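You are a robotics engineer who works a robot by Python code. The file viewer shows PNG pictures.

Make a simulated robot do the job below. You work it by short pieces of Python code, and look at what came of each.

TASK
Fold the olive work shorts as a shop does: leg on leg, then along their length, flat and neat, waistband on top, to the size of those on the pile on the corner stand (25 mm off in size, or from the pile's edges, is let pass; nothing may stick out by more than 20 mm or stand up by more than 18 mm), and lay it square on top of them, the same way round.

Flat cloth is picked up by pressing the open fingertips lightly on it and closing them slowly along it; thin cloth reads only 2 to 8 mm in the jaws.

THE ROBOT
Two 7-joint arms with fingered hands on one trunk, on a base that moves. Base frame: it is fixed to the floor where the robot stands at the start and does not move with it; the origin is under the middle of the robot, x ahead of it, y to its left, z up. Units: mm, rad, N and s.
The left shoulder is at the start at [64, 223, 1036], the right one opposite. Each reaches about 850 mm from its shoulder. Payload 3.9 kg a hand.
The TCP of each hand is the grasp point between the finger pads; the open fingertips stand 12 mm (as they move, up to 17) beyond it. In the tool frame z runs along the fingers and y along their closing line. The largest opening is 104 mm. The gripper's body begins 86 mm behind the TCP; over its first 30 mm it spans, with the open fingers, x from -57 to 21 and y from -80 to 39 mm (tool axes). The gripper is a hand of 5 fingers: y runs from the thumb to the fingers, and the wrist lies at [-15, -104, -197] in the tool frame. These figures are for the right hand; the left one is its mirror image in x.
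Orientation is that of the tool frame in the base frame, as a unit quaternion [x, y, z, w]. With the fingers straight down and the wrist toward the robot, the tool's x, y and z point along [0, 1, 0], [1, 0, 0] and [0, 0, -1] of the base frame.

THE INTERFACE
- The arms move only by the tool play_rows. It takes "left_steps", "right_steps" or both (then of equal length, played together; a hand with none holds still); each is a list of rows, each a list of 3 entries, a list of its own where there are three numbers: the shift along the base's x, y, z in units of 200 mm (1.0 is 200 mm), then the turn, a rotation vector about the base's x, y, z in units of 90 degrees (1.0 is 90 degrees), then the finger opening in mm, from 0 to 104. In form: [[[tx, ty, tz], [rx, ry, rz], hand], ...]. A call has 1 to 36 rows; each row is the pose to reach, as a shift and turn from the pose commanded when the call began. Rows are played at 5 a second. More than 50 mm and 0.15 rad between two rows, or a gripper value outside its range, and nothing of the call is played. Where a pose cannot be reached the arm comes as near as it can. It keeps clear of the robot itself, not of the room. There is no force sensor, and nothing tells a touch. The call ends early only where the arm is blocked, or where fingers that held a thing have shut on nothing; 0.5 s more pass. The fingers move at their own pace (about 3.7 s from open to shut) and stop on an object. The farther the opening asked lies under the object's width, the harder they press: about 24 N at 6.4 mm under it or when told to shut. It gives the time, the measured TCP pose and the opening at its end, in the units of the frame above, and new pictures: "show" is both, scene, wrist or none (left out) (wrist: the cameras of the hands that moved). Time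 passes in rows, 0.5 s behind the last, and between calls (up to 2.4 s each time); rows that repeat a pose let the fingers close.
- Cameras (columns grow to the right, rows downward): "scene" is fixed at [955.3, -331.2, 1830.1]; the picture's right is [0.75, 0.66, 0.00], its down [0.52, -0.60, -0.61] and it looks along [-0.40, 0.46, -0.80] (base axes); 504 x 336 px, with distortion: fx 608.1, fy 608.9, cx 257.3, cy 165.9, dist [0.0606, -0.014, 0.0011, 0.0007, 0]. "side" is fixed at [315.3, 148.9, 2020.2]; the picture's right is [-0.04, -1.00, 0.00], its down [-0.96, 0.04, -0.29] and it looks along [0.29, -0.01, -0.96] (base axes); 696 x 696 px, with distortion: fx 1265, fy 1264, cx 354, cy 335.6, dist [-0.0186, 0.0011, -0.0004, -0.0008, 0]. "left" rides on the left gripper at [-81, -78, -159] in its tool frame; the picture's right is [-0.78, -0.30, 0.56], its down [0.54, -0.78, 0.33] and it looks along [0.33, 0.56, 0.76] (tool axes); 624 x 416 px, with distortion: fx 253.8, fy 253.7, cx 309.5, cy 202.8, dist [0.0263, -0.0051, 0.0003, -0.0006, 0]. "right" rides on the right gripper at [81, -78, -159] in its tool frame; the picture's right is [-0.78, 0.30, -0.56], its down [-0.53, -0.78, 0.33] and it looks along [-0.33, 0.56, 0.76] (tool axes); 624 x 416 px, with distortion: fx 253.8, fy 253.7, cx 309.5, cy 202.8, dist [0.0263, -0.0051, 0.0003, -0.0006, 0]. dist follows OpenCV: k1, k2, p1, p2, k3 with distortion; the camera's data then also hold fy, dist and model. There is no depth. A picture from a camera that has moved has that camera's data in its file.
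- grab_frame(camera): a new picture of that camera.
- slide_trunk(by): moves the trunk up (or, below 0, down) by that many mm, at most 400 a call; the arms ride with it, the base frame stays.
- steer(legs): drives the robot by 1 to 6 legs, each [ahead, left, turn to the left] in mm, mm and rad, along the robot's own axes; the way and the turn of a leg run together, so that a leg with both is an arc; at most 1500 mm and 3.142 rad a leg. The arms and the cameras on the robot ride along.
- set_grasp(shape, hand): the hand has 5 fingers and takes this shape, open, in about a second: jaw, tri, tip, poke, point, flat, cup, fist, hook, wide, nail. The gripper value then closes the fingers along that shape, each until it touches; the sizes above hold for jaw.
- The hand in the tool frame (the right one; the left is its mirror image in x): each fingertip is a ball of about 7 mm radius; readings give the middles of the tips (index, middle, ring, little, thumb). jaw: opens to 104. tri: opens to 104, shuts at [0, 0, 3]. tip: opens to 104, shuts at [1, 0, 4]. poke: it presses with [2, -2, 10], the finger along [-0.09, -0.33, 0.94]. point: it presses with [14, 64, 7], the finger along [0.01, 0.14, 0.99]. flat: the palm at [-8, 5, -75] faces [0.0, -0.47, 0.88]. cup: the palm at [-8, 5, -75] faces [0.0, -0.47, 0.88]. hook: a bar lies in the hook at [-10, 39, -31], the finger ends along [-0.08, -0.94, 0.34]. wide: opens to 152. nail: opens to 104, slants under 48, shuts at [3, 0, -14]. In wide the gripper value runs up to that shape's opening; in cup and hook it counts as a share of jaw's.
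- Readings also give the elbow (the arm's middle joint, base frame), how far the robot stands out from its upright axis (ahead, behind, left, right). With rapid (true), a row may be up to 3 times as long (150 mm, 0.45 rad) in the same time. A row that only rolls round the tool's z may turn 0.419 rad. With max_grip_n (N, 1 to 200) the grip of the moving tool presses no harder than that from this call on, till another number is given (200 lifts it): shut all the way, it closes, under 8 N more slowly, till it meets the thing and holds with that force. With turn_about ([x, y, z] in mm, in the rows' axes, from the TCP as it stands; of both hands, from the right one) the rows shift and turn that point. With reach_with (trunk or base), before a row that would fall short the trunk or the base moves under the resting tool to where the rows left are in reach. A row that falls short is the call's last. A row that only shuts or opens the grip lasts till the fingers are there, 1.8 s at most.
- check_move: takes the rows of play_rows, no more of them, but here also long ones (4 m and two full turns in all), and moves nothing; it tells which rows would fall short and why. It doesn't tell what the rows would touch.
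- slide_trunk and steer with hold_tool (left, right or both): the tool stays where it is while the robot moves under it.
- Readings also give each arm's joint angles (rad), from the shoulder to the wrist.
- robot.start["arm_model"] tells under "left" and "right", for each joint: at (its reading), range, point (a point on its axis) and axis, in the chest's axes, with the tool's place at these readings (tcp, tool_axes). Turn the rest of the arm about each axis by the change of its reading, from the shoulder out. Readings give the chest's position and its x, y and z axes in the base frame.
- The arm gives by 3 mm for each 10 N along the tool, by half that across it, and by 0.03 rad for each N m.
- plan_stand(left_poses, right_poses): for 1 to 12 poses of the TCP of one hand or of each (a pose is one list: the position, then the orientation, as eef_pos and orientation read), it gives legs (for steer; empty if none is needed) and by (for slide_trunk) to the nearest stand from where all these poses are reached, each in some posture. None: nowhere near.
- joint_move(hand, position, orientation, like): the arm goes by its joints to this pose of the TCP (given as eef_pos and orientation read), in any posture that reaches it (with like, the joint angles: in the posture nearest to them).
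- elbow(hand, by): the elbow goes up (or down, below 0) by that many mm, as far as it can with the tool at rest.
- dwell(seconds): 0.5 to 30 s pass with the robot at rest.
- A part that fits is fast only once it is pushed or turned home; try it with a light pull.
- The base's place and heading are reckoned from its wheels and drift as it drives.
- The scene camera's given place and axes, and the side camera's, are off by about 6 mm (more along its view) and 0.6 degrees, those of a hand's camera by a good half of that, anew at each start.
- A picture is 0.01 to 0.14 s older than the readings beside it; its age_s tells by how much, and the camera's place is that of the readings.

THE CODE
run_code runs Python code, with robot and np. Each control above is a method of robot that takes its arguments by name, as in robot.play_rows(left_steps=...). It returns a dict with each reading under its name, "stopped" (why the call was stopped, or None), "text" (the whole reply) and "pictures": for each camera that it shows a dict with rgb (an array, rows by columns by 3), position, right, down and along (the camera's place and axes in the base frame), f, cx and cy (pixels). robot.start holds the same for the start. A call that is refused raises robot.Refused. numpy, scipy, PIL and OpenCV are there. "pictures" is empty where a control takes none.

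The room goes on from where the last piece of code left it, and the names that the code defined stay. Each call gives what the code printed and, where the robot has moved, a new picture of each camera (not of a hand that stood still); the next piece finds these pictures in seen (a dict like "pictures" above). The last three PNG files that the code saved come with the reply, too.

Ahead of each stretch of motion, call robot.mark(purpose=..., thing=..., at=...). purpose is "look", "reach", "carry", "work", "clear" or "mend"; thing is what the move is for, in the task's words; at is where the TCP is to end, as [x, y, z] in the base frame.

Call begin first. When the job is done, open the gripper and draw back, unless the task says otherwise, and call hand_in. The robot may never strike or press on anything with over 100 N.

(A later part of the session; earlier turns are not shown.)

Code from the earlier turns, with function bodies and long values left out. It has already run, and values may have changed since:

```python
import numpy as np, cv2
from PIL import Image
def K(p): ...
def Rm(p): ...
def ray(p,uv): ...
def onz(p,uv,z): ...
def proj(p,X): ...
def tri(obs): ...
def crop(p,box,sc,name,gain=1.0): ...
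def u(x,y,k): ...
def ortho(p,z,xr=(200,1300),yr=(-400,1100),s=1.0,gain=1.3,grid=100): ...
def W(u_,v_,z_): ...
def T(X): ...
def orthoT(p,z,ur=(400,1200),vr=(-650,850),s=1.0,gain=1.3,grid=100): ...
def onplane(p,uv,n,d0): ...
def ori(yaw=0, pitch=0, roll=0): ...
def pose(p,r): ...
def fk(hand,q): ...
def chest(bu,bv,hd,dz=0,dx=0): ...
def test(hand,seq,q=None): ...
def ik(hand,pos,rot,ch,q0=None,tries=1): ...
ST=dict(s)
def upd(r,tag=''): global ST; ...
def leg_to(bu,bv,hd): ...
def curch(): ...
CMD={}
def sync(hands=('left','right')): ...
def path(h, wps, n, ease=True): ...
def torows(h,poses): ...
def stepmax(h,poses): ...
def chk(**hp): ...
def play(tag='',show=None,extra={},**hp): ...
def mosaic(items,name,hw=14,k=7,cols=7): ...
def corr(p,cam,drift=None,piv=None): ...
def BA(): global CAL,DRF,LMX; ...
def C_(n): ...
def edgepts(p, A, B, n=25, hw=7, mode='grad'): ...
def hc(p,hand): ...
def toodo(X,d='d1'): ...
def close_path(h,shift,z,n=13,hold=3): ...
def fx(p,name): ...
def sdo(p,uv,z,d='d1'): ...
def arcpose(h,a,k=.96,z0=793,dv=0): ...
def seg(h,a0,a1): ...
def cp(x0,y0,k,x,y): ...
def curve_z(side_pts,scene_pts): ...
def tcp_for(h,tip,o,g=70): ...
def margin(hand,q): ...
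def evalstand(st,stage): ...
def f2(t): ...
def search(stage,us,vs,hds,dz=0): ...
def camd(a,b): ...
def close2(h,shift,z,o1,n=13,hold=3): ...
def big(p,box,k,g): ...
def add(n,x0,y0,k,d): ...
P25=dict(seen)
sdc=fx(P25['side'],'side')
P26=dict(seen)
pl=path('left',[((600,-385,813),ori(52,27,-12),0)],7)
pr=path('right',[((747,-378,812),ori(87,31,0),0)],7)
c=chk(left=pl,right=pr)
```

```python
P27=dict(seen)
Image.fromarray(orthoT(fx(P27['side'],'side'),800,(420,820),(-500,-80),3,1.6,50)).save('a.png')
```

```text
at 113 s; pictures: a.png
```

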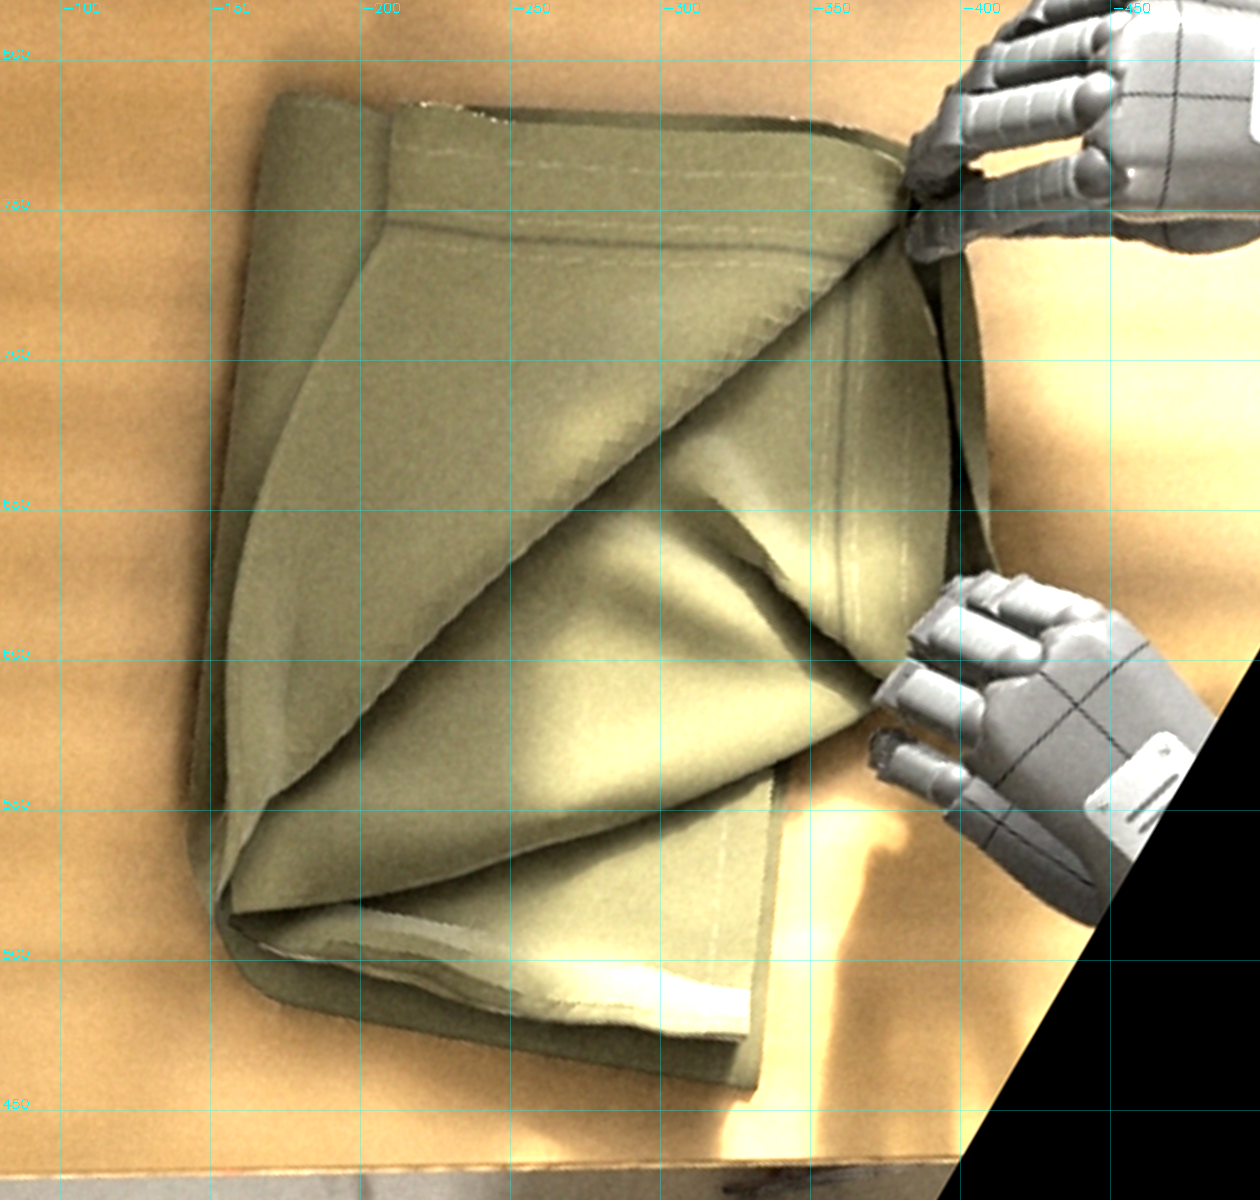

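```python
robot.mark(purpose='clear',thing='let go of the waistband of the olive work shorts',at=W(744,-410,860).round().tolist())
pl=path('left',[((602,-388,817),ori(52,22,-12),34,.55),((597,-408,826),ori(52,14,-10),44,.8),((590,-425,862),ori(50,8,-8),46,1)],12,ease=False)
pr=path('right',[((743,-382,816),ori(87,25,0),34,.55),((743,-404,825),ori(86,16,0),44,.8),((745,-418,862),ori(84,10,0),46,1)],12,ease=False)
print([camd(a,b) for a,b in zip(pl,pr)])
c=chk(left=pl,right=pr)
if 'every row is in reach' in c['text']: r=play('open2',left=pl,right=pr)
```

```text
[114, 112, 110, 108, 106, 104, 101, 96, 92, 90, 89, 89]
{'left': (np.float64(20.8), 0.048), 'right': (np.float64(20.6), 0.053)}
every row is in reach
left fingertips at the last pose, as now bent (base frame): [[723.0, -144.0, 859.0], [702.0, -152.0, 859.0], [686.0, -146.0, 858.0], [670.0, -140.0, 868.0], [718.0, -154.0, 862.0]]
right fingertips at the last pose, as now bent (base frame): [[840.0, -77.0, 859.0], [858.0, -73.0, 859.0], [875.0, -75.0, 862.0], [890.0, -70.0, 875.0], [851.0, -82.0, 863.0]]
open2 stopped: None t 115.9 base [ 148.74 -641.94] hd 48.5
   left [ 590.41 -425.56  861.9 ] open 45.1 q [1.695, -0.166, -1.503, 1.684, 0.717, -1.728, 1.806] elbow [ 290. -255. 1016.]
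   right [ 744.83 -419.04  861.3 ] open 45.3 q [1.192, 1.173, -0.838, 1.794, 1.487, -0.99, -0.11] elbow [ 664. -842.  971.]
    left meas-cmd [ 0.41 -0.56 -0.1 ] rot 0.003 tips [[-6.6, 30.5, 4.5], [12.2, 30.0, 3.6], [28.5, 31.7, 0.6], [43.6, 33.1, -12.0], [1.1, -31.3, 2.8]]
    right meas-cmd [-0.17 -1.04 -0.7 ] rot 0.004 tips [[5.5, 29.7, 4.4], [-10.9, 30.1, 4.4], [-27.7, 29.8, -0.1], [-41.6, 31.9, -11.7], [0.2, -30.2, 3.3]]
at 116 s; pictures: scene, right, left, side
```

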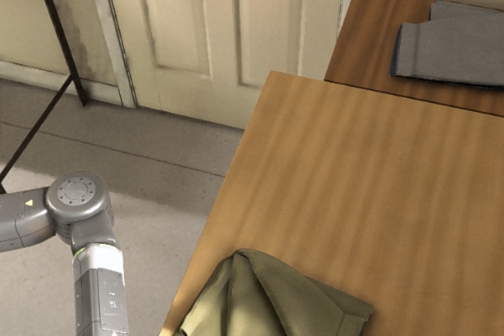

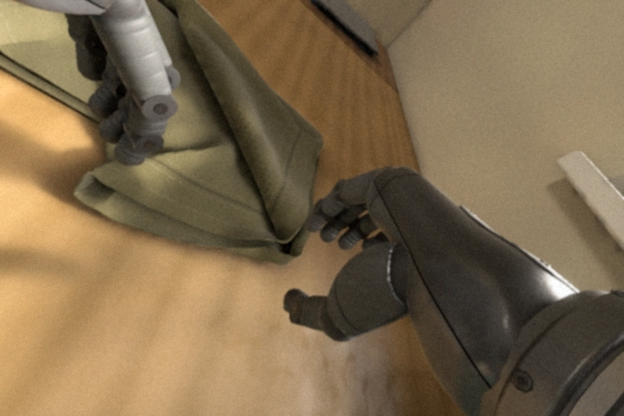

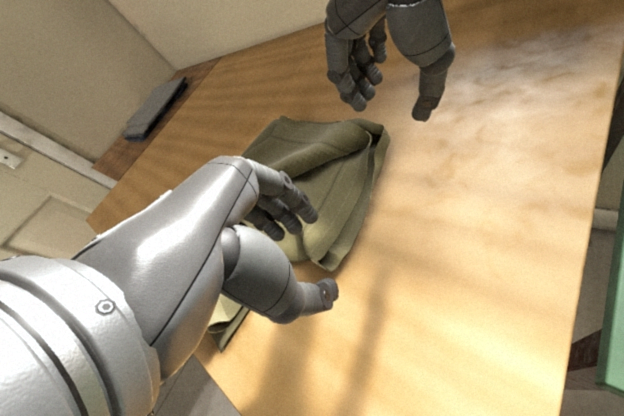

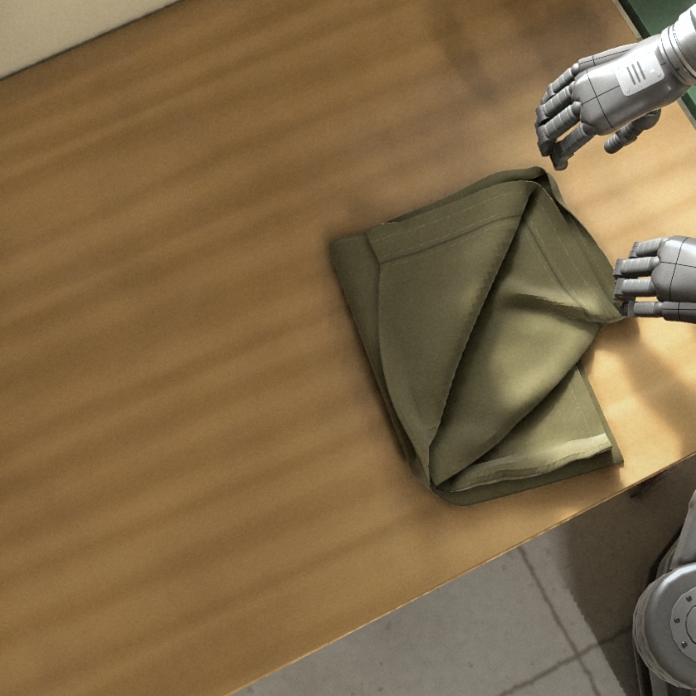

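```python
P28=dict(seen)
Image.fromarray(orthoT(fx(P28['side'],'side'),800,(420,820),(-500,-80),3,1.6,50)).save('a.png')
crop(P28['right'],(0,0,420,300),3,'b.png',1.7)
crop(P28['left'],(160,60,500,400),3,'c.png',1.6)
```

```text
at 116 s; pictures: a.png, b.png, c.png
```

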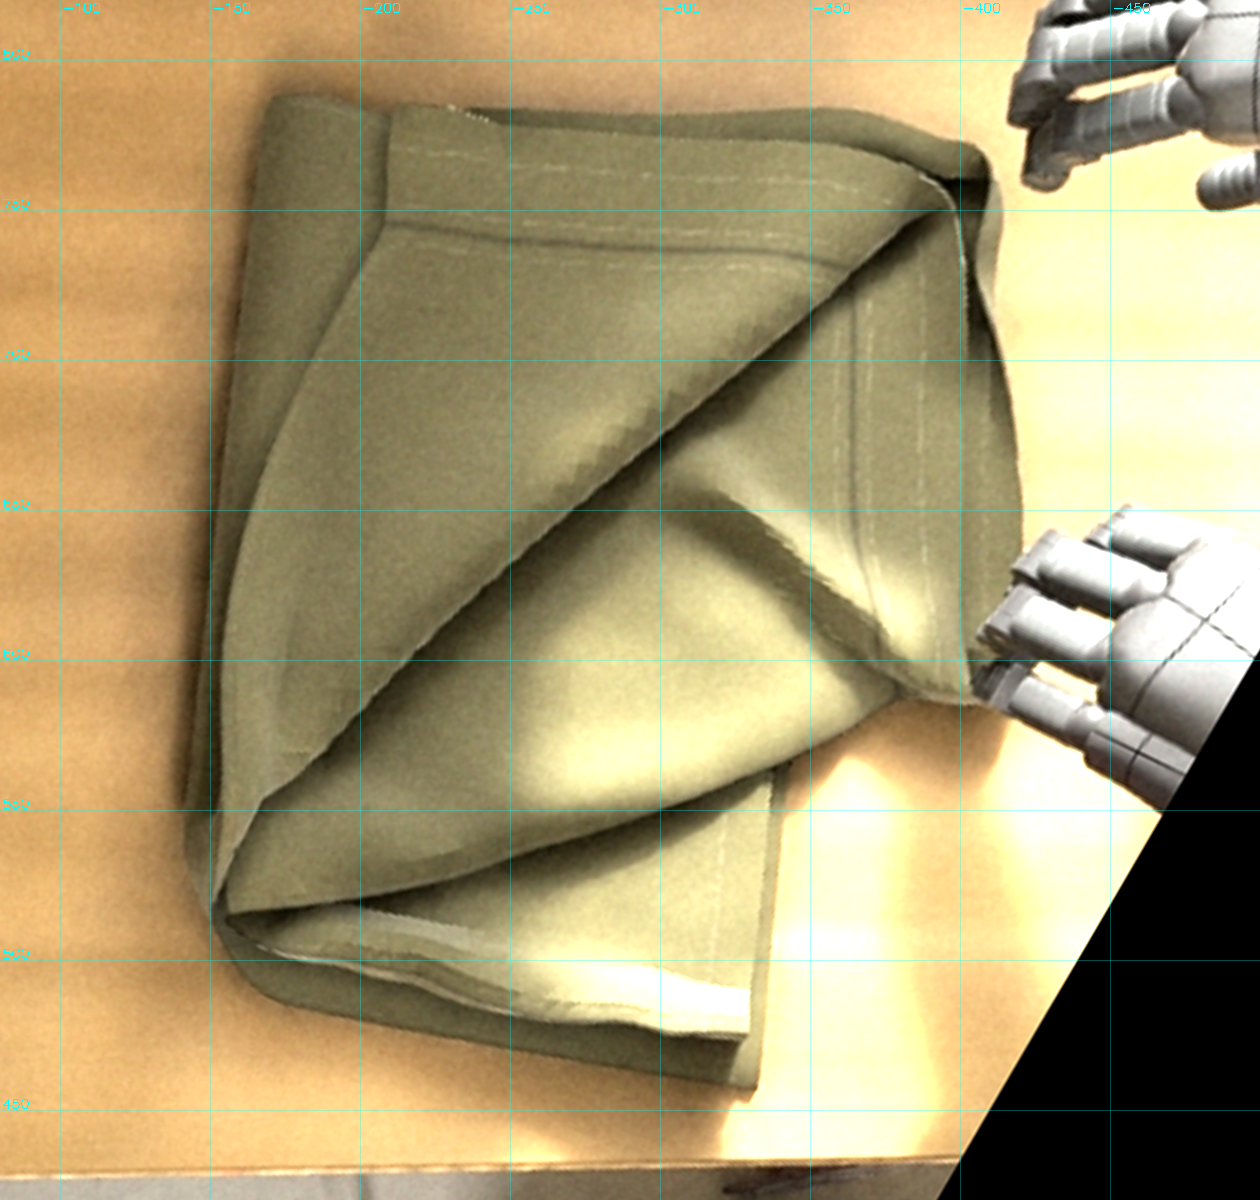

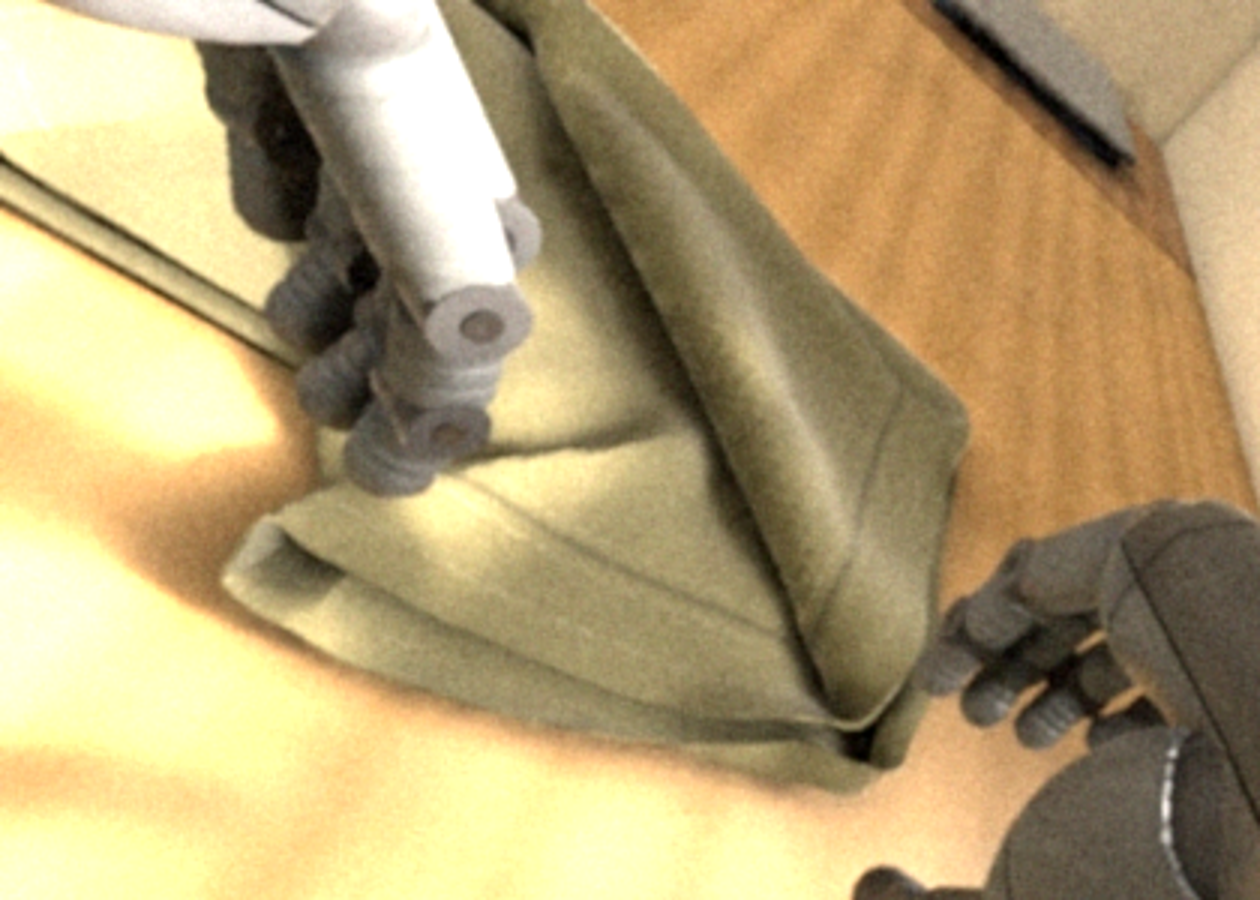

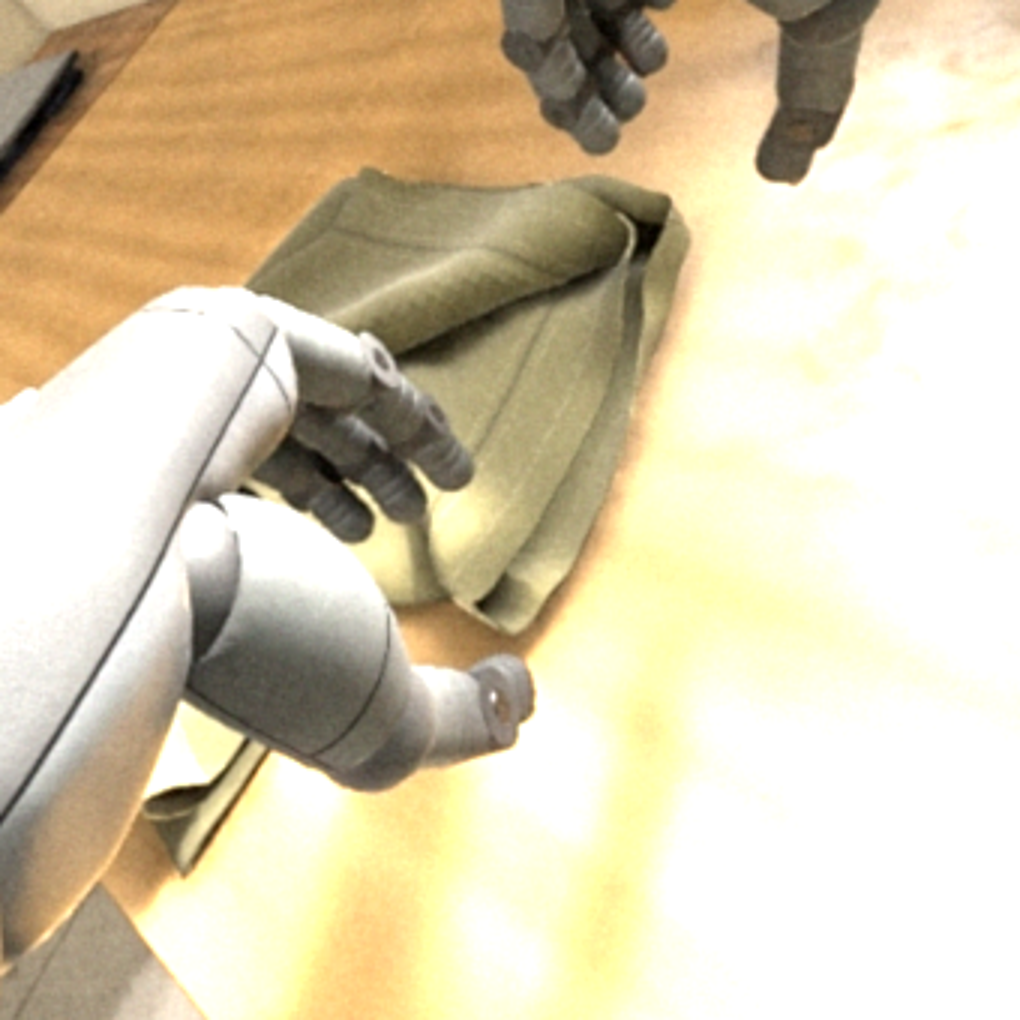

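```python
crop(P28['side'],(310,190,470,330),7,'a.png',2.0)
crop(P28['scene'],(290,265,390,336),11,'b.png',2.0)
Image.fromarray(np.hstack([big(P28['right'],(250,90,350,200),7,2.0),big(P28['left'],(230,90,330,200),7,1.9)])).save('c.png')
```

```text
at 116 s; pictures: a.png, b.png, c.png
```

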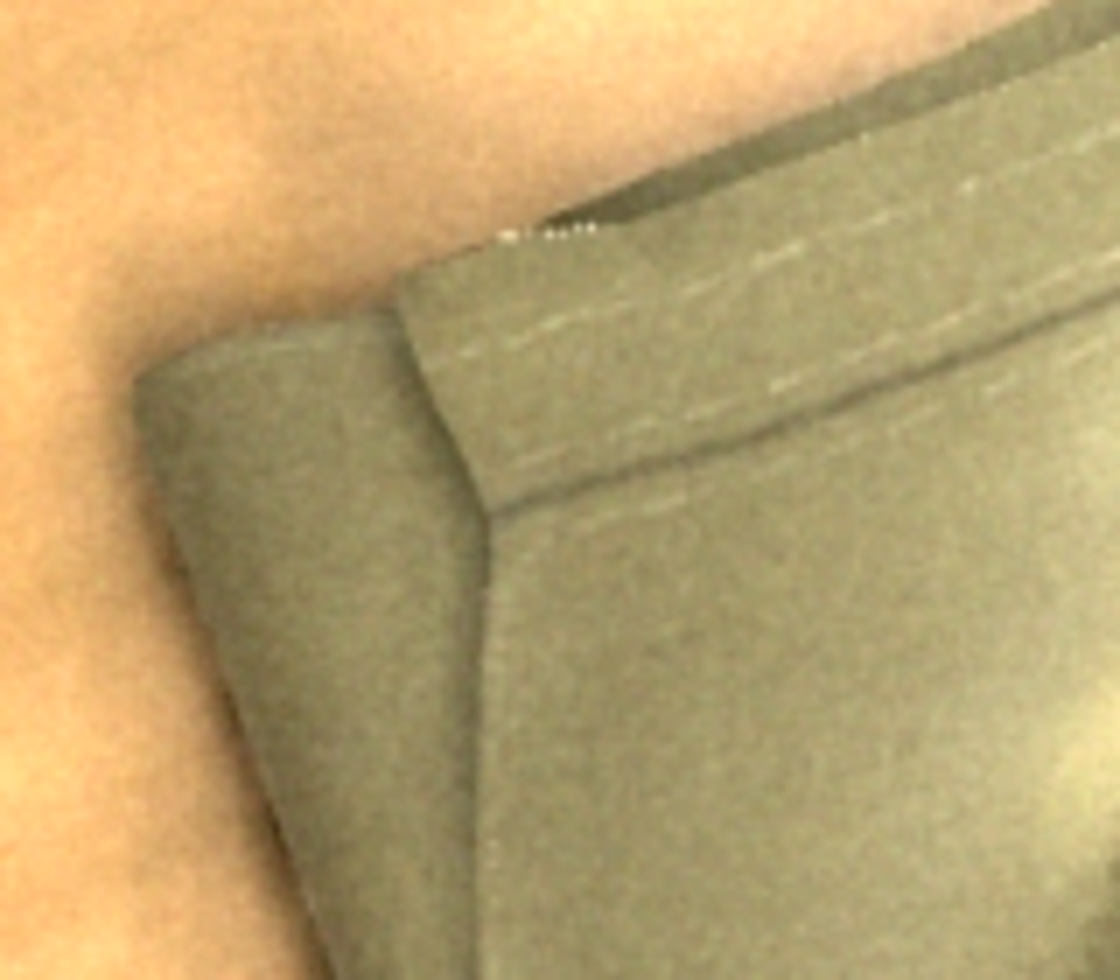

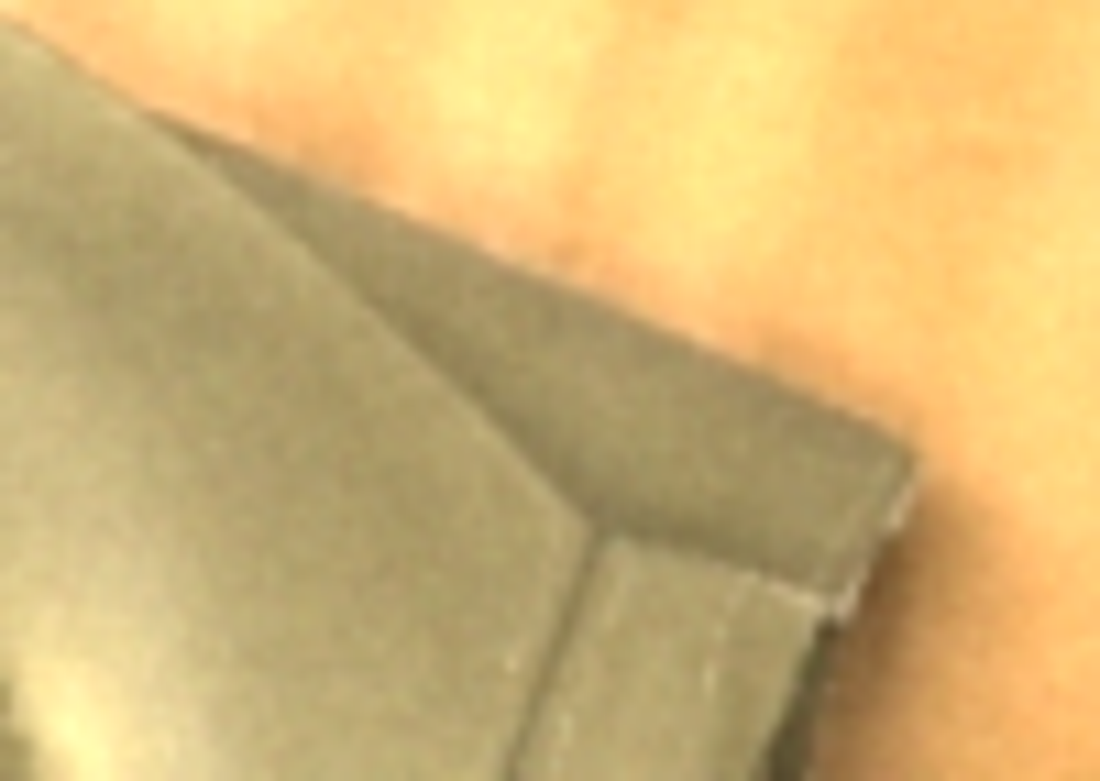

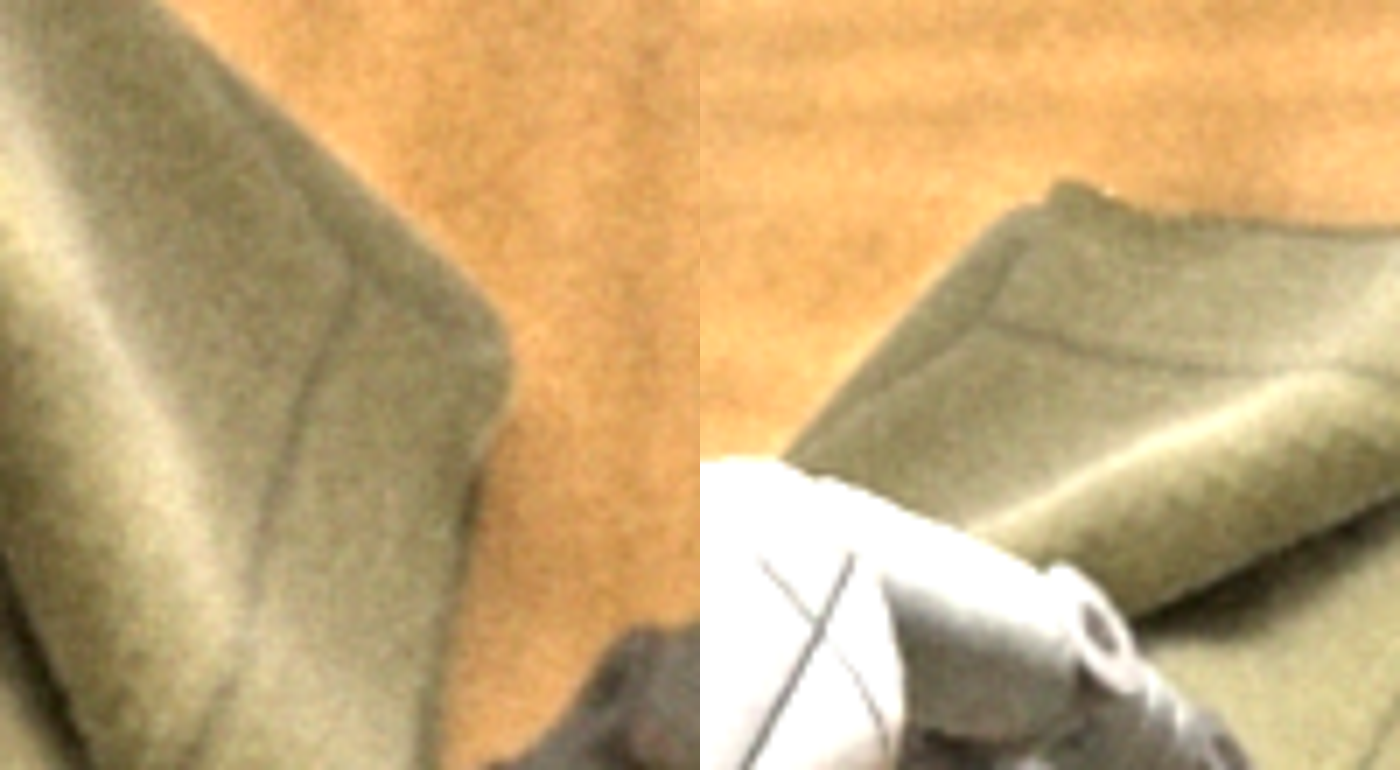

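```python
scc=fx(P28['scene'],'scene');sdc=fx(P28['side'],'side');rc=hc(P28['right'],'right');lc=hc(P28['left'],'left')
for n,a,b in[('seam end',cp(310,190,7,488,515),cp(290,265,11,597,530)),('tip',cp(310,190,7,393,282),cp(290,265,11,835,605)),('nose corner',cp(310,190,7,137,385),cp(290,265,11,918,455))]:
    X,e=tri([(sdc,a),(scc,b)]);print(n,T(X),e)
X,e=tri([(rc,cp(250,90,7,357,268)),(lc,cp(230,90,7,283,318))]);print('seam end odo',T(X),e)
X,e=tri([(rc,cp(250,90,7,500,335)),(lc,cp(230,90,7,362,182))]);print('tip odo',T(X),e)
# inner layer's waist corner and wrinkle
X,e=tri([(rc,u(222,578,3)),(lc,cp(160,60,3,516,634))]);print('inner corner odo',T(X),e)
X,e=tri([(rc,u(272,520,3)),(lc,cp(160,60,3,472,605))]);print('inner front corner odo',T(X),e)
X,e=tri([(rc,u(893,768,3)),(lc,cp(160,60,3,672,198))]);print('centre corner odo',T(X),e)
```

```text
seam end [ 743.64 -208.12  803.98] [1.3, 1.3]
tip [ 782.12 -210.71  807.28] [0.4, 0.4]
nose corner [ 790.4  -172.5   789.71] [0.2, 0.2]
seam end odo [ 736.8  -192.47  807.79] [0.0, 0.0]
tip odo [ 757.89 -223.17  831.41] [1.3, 1.3]
inner corner odo [ 587.81 -404.06  787.63] [0.5, 0.5]
inner front corner odo [ 588.98 -388.9   796.07] [0.2, 0.2]
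centre corner odo [ 763.11 -389.29  811.46] [0.4, 0.4]
at 116 s; pictures: none, as the robot has not moved
```

```python
robot.mark(purpose='mend',thing='slipped waistband corner of the olive work shorts',at=W(757,-211,810).round().tolist())
oR=ori(88,0,0)
pr=path('right',[((753,-270,872),ori(86,3,0),44,.55),((757,-211,840),oR,44,.82),((757,-211,810),oR,44,1)],16)
pl=path('left',[((545,-260,895),ori(55,4,-8),46,.5),((490,-90,900),ori(60,0,-6),46,1)],16)
print([camd(a,b) for a,b in zip(pl,pr)])
c=chk(left=pl,right=pr)
if 'every row is in reach' in c['text']: r=play('flap0',left=pl,right=pr)
```

```text
[91, 94, 98, 103, 108, 114, 121, 128, 135, 144, 155, 166, 179, 193, 205, 216]
{'left': (np.float64(28.1), 0.019), 'right': (np.float64(23.5), 0.018)}
every row is in reach
left fingertips at the last pose, as now bent (base frame): [[495.0, 142.0, 897.0], [478.0, 144.0, 895.0], [461.0, 147.0, 897.0], [446.0, 151.0, 907.0], [482.0, 83.0, 897.0]]
right fingertips at the last pose, as now bent (base frame): [[761.0, 134.0, 806.0], [777.0, 140.0, 806.0], [793.0, 147.0, 810.0], [805.0, 154.0, 822.0], [789.0, 81.0, 807.0]]
flap0 stopped: None t 120.3 base [ 148.74 -641.94] hd 48.5
   left [490.74 -90.43 900.3 ] open 45.1 q [1.801, 0.522, -1.443, 1.553, 1.021, -1.414, 1.271] elbow [ 108. -130. 1052.]
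   right [ 756.57 -211.59  809.8 ] open 45.4 q [1.489, 0.408, -1.002, 0.883, 1.299, -1.133, -0.358] elbow [ 642. -593.  965.]
    left meas-cmd [ 0.74 -0.43  0.3 ] rot 0.003 tips [[-6.6, 30.5, 4.5], [12.2, 30.0, 3.6], [28.5, 31.7, 0.6], [43.6, 33.1, -12.0], [1.1, -31.3, 2.8]]
    right meas-cmd [-0.43 -0.59 -0.2 ] rot 0.002 tips [[5.5, 29.7, 4.4], [-10.9, 30.1, 4.4], [-27.7, 29.8, -0.1], [-41.6, 31.9, -11.7], [0.2, -30.2, 3.3]]
at 120 s; pictures: scene, right, left, side
```

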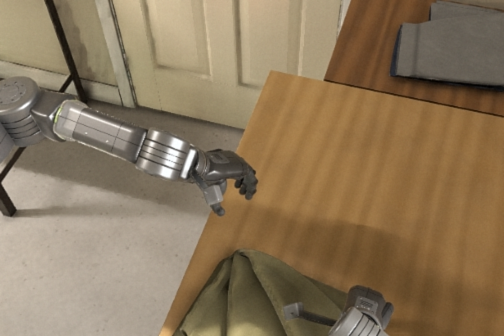

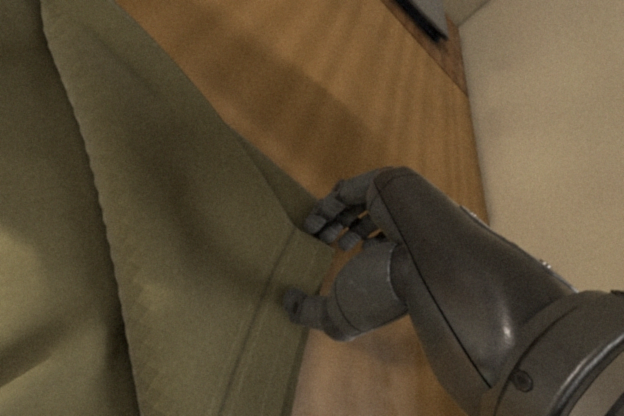

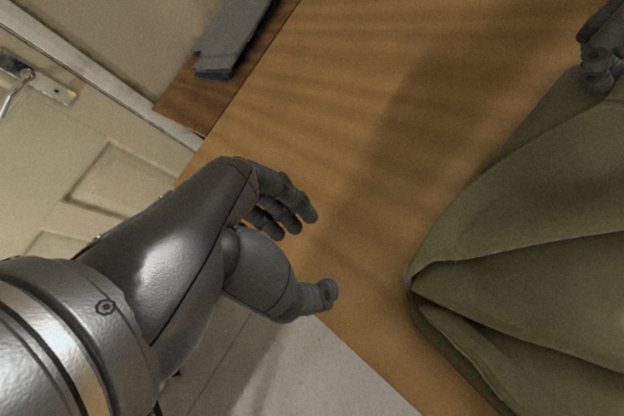

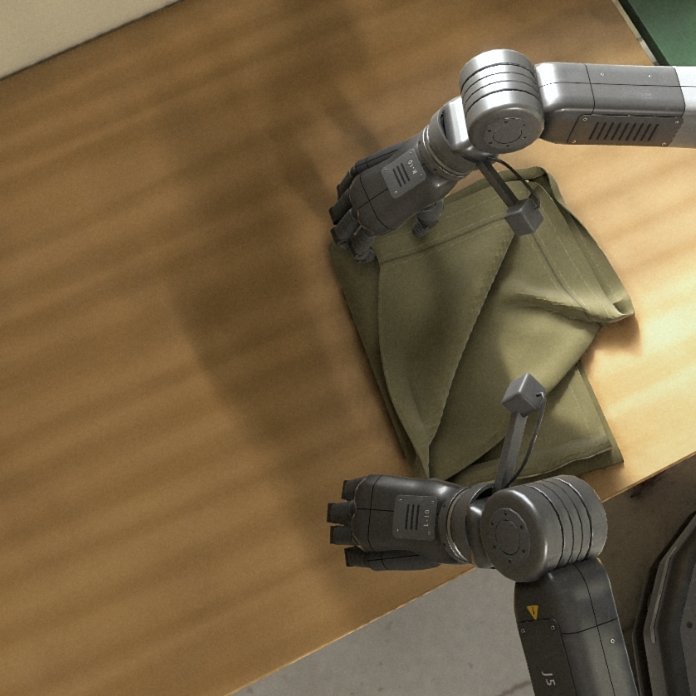

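```python
P29=dict(seen)
r=play('flapclose',right=close2('right',-4,807,oR,n=12,hold=2))
if r['right_opening']>=0:
    pr=path('right',[((752,-220,835),ori(86,2,0),0,.45),((735,-238,868),ori(80,6,0),0,1)],7)
    r=play('flaplift',right=pr)
```

```text
flapclose stopped: None t 124.8 base [ 148.74 -641.94] hd 48.5
   left [490.86 -90.92 900.  ] open 45.1 q [1.801, 0.52, -1.443, 1.555, 1.019, -1.414, 1.272] elbow [ 108. -130. 1051.]
   right [ 755.92 -215.56  807.4 ] open 6.4 q [1.478, 0.424, -1.0, 0.908, 1.295, -1.133, -0.347] elbow [ 644. -598.  962.]
    right meas-cmd [-0.94 -0.56  0.4 ] rot 0.004 tips [[6.4, 12.0, 3.9], [-10.4, 10.5, 2.7], [-27.6, 5.3, -0.3], [-41.4, 8.2, -12.0], [1.4, -1.9, -0.3]]
flaplift stopped: None t 126.8 base [ 148.74 -641.94] hd 48.5
   left [491.   -91.09 900.  ] open 45.1 q [1.799, 0.52, -1.445, 1.553, 1.019, -1.412, 1.272] elbow [ 108. -130. 1051.]
   right [ 734.21 -239.03  868.2 ] open 3.9 q [1.477, 0.599, -1.005, 1.3, 1.204, -1.134, 0.03] elbow [ 666. -650.  969.]
    right meas-cmd [-0.79 -1.03  0.2 ] rot 0.006 tips [[3.7, 11.6, 4.3], [-11.5, 9.1, 3.1], [-27.7, 4.7, 0.0], [-43.5, 6.5, -11.9], [1.3, -2.1, 0.5]]
at 127 s; pictures: scene, right, side
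```

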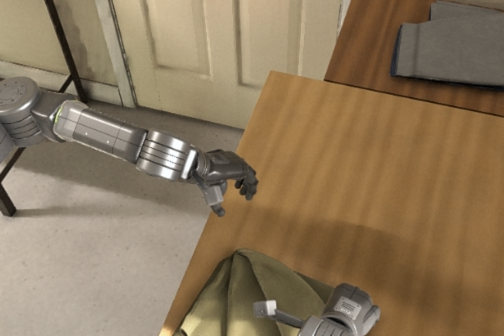

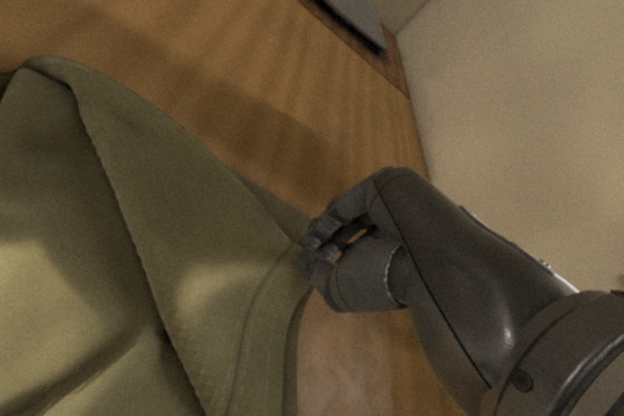

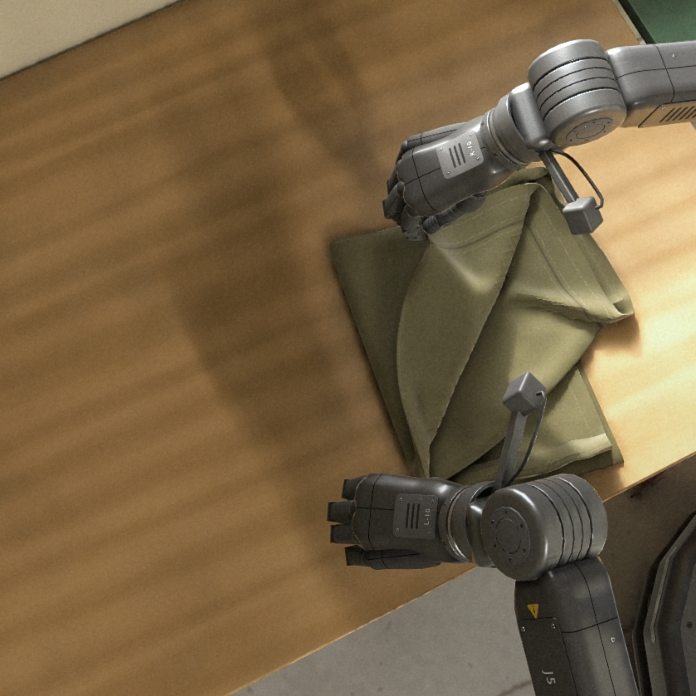

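```python
robot.mark(purpose='mend',thing='turn the slipped layer of the olive work shorts into place',at=W(594,-380,818).round().tolist())
pr=path('right',[((676,-297,906),ori(58,18,0),0,.4),((630,-344,868),ori(40,27,0),0,.72),((596,-378,822),ori(25,30,0),0,1)],17)
print([camd((CMD['left']['p'],CMD['left']['r']),b) for b in pr])
c=chk(right=pr)
if 'every row is in reach' in c['text']: r=play('flapover',right=pr)
```

```text
[186, 182, 178, 175, 174, 174, 176, 179, 185, 194, 204, 212, 219, 226, 232, 238, 242]
{'right': (np.float64(19.1), 0.083)}
every row is in reach
right fingertips at the last pose, as now bent (base frame): [[703.0, -97.0, 824.0], [713.0, -110.0, 824.0], [721.0, -124.0, 824.0], [729.0, -138.0, 835.0], [696.0, -110.0, 821.0]]
flapover stopped: stopped in row 17 (right hand): the arm was blocked; the commanded pose is now the measured one t 130.9 base [ 148.61 -641.99] hd 48.4
   left [489.77 -90.66 899.4 ] open 45.1 q [1.796, 0.518, -1.445, 1.548, 1.019, -1.408, 1.271] elbow [ 109. -130. 1051.]
   right [ 594.31 -372.16  831.1 ] open 3.6 q [0.995, 0.559, -1.133, 2.307, -0.234, -1.995, 1.316] elbow [ 618. -686.  845.]
    right meas-cmd [-1.69  5.84  9.1 ] rot 0.027 tips [[3.7, 12.2, 4.9], [-11.9, 9.2, 4.4], [-27.0, 5.3, -0.4], [-43.5, 6.5, -11.9], [0.1, -0.8, 0.2]]
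time_s: 130.9
left_eef_pos: [485.1, 113.0, 899.4]
left_orientation: [0.056, 0.997, -0.002, 0.051]
left_opening: 45.1
left_shape: jaw
left_fingertips: [[-6.6, 30.5, 4.5], [12.2, 30.0, 3.6], [28.5, 31.7, 0.6], [43.6, 33.1, -12.0], [1.1, -31.3, 2.8]]
left_joint angles: [1.796, 0.518, -1.445, 1.548, 1.019, -1.408, 1.271]
left_elbow: [152.0, -76.0, 1051.0]
right_eef_pos: [693.6, -103.1, 831.1]
right_orientation: [0.33, 0.907, 0.247, 0.088]
right_opening: 3.6
right_shape: jaw
right_fingertips: [[3.7, 12.2, 4.9], [-11.9, 9.2, 4.4], [-27.0, 5.3, -0.4], [-43.5, 6.5, -11.9], [0.1, -0.8, 0.2]]
right_joint angles: [0.995, 0.559, -1.133, 2.307, -0.234, -1.995, 1.316]
right_elbow: [841.0, -381.0, 845.0]
right joints allow a turn about the tool's z of: [0.873, -5.236]
trunk travel left (down, up): [-163.0, 228.0]
robot x, y, heading: [393.2, -528.8, 1.257]
stands out: [700.0, 430.0, 440.0, 450.0]
chest position: [400.5, -504.1, 1043.8]
chest axes: [[0.2997, 0.9356, -0.1864], [-0.9524, 0.3049, -0.0011], [0.0558, 0.1778, 0.9825]]
stopped in row 17 (right hand): the arm was blocked; the commanded pose is now the measured one
at 131 s; pictures: scene, right, side
```

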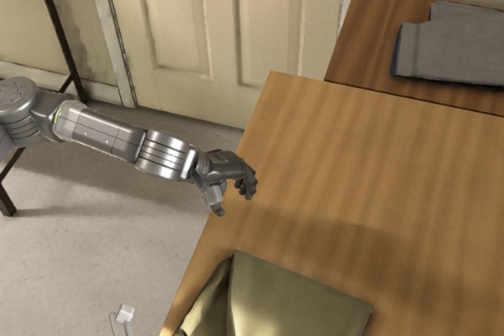

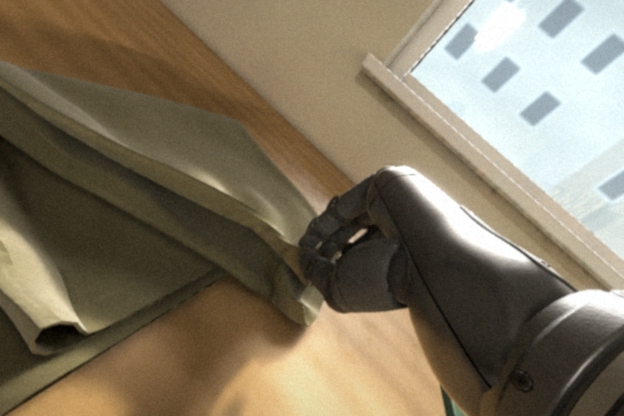

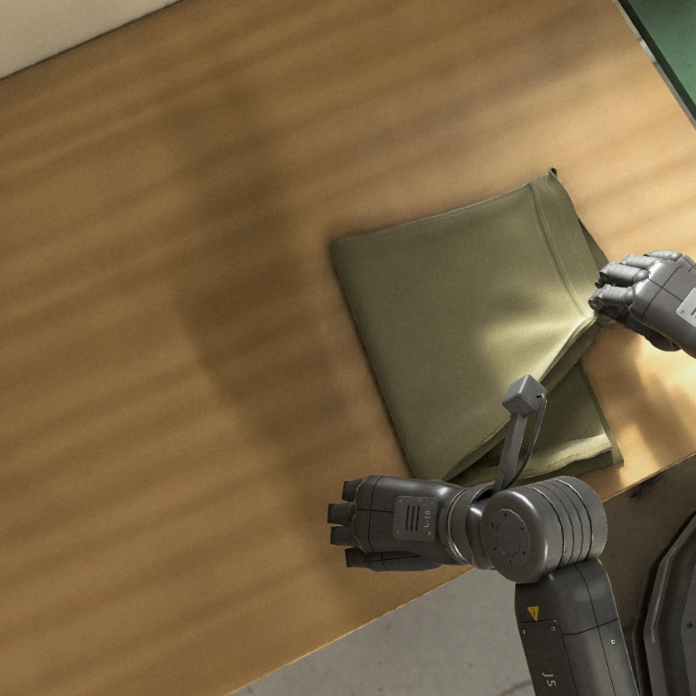

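```python
P30=dict(seen)
Image.fromarray(orthoT(fx(P30['side'],'side'),800,(420,820),(-500,-80),3,1.6,50)).save('a.png')
```

```text
at 131 s; pictures: a.png
```

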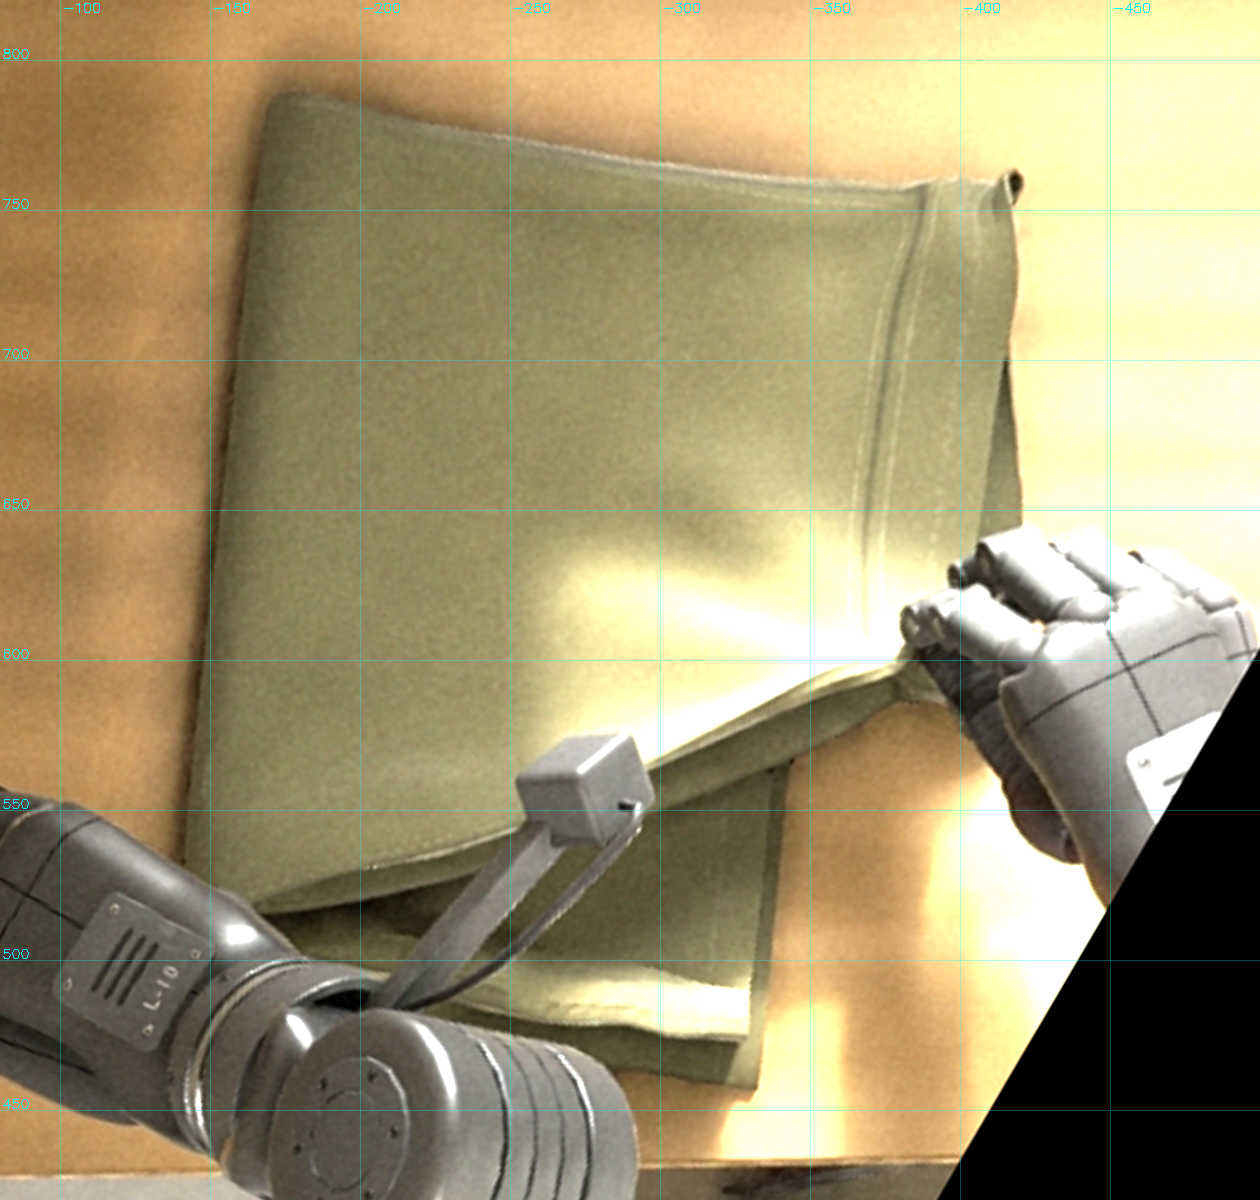

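```python
print(ST['text'])
P31={c:robot.grab_frame(camera=c)['pictures'][c] for c in ['scene','side','left','right']}
Image.fromarray(P31['scene']['rgb']).resize((1008,672),Image.BICUBIC).save('a.png')
Image.fromarray(P31['side']['rgb']).save('b.png')
im=np.vstack([P31['left']['rgb'],P31['right']['rgb']]); Image.fromarray(im).resize((936,1248),Image.BICUBIC).save('c.png')
```

```text
time_s: 130.9
left_eef_pos: [485.1, 113.0, 899.4]
left_orientation: [0.056, 0.997, -0.002, 0.051]
left_opening: 45.1
left_shape: jaw
left_fingertips: [[-6.6, 30.5, 4.5], [12.2, 30.0, 3.6], [28.5, 31.7, 0.6], [43.6, 33.1, -12.0], [1.1, -31.3, 2.8]]
left_joint angles: [1.796, 0.518, -1.445, 1.548, 1.019, -1.408, 1.271]
left_elbow: [152.0, -76.0, 1051.0]
right_eef_pos: [693.6, -103.1, 831.1]
right_orientation: [0.33, 0.907, 0.247, 0.088]
right_opening: 3.6
right_shape: jaw
right_fingertips: [[3.7, 12.2, 4.9], [-11.9, 9.2, 4.4], [-27.0, 5.3, -0.4], [-43.5, 6.5, -11.9], [0.1, -0.8, 0.2]]
right_joint angles: [0.995, 0.559, -1.133, 2.307, -0.234, -1.995, 1.316]
right_elbow: [841.0, -381.0, 845.0]
right joints allow a turn about the tool's z of: [0.873, -5.236]
trunk travel left (down, up): [-163.0, 228.0]
robot x, y, heading: [393.2, -528.8, 1.257]
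stands out: [700.0, 430.0, 440.0, 450.0]
chest position: [400.5, -504.1, 1043.8]
chest axes: [[0.2997, 0.9356, -0.1864], [-0.9524, 0.3049, -0.0011], [0.0558, 0.1778, 0.9825]]
stopped in row 17 (right hand): the arm was blocked; the commanded pose is now the measured one
at 131 s; pictures: a.png, b.png, c.png
```

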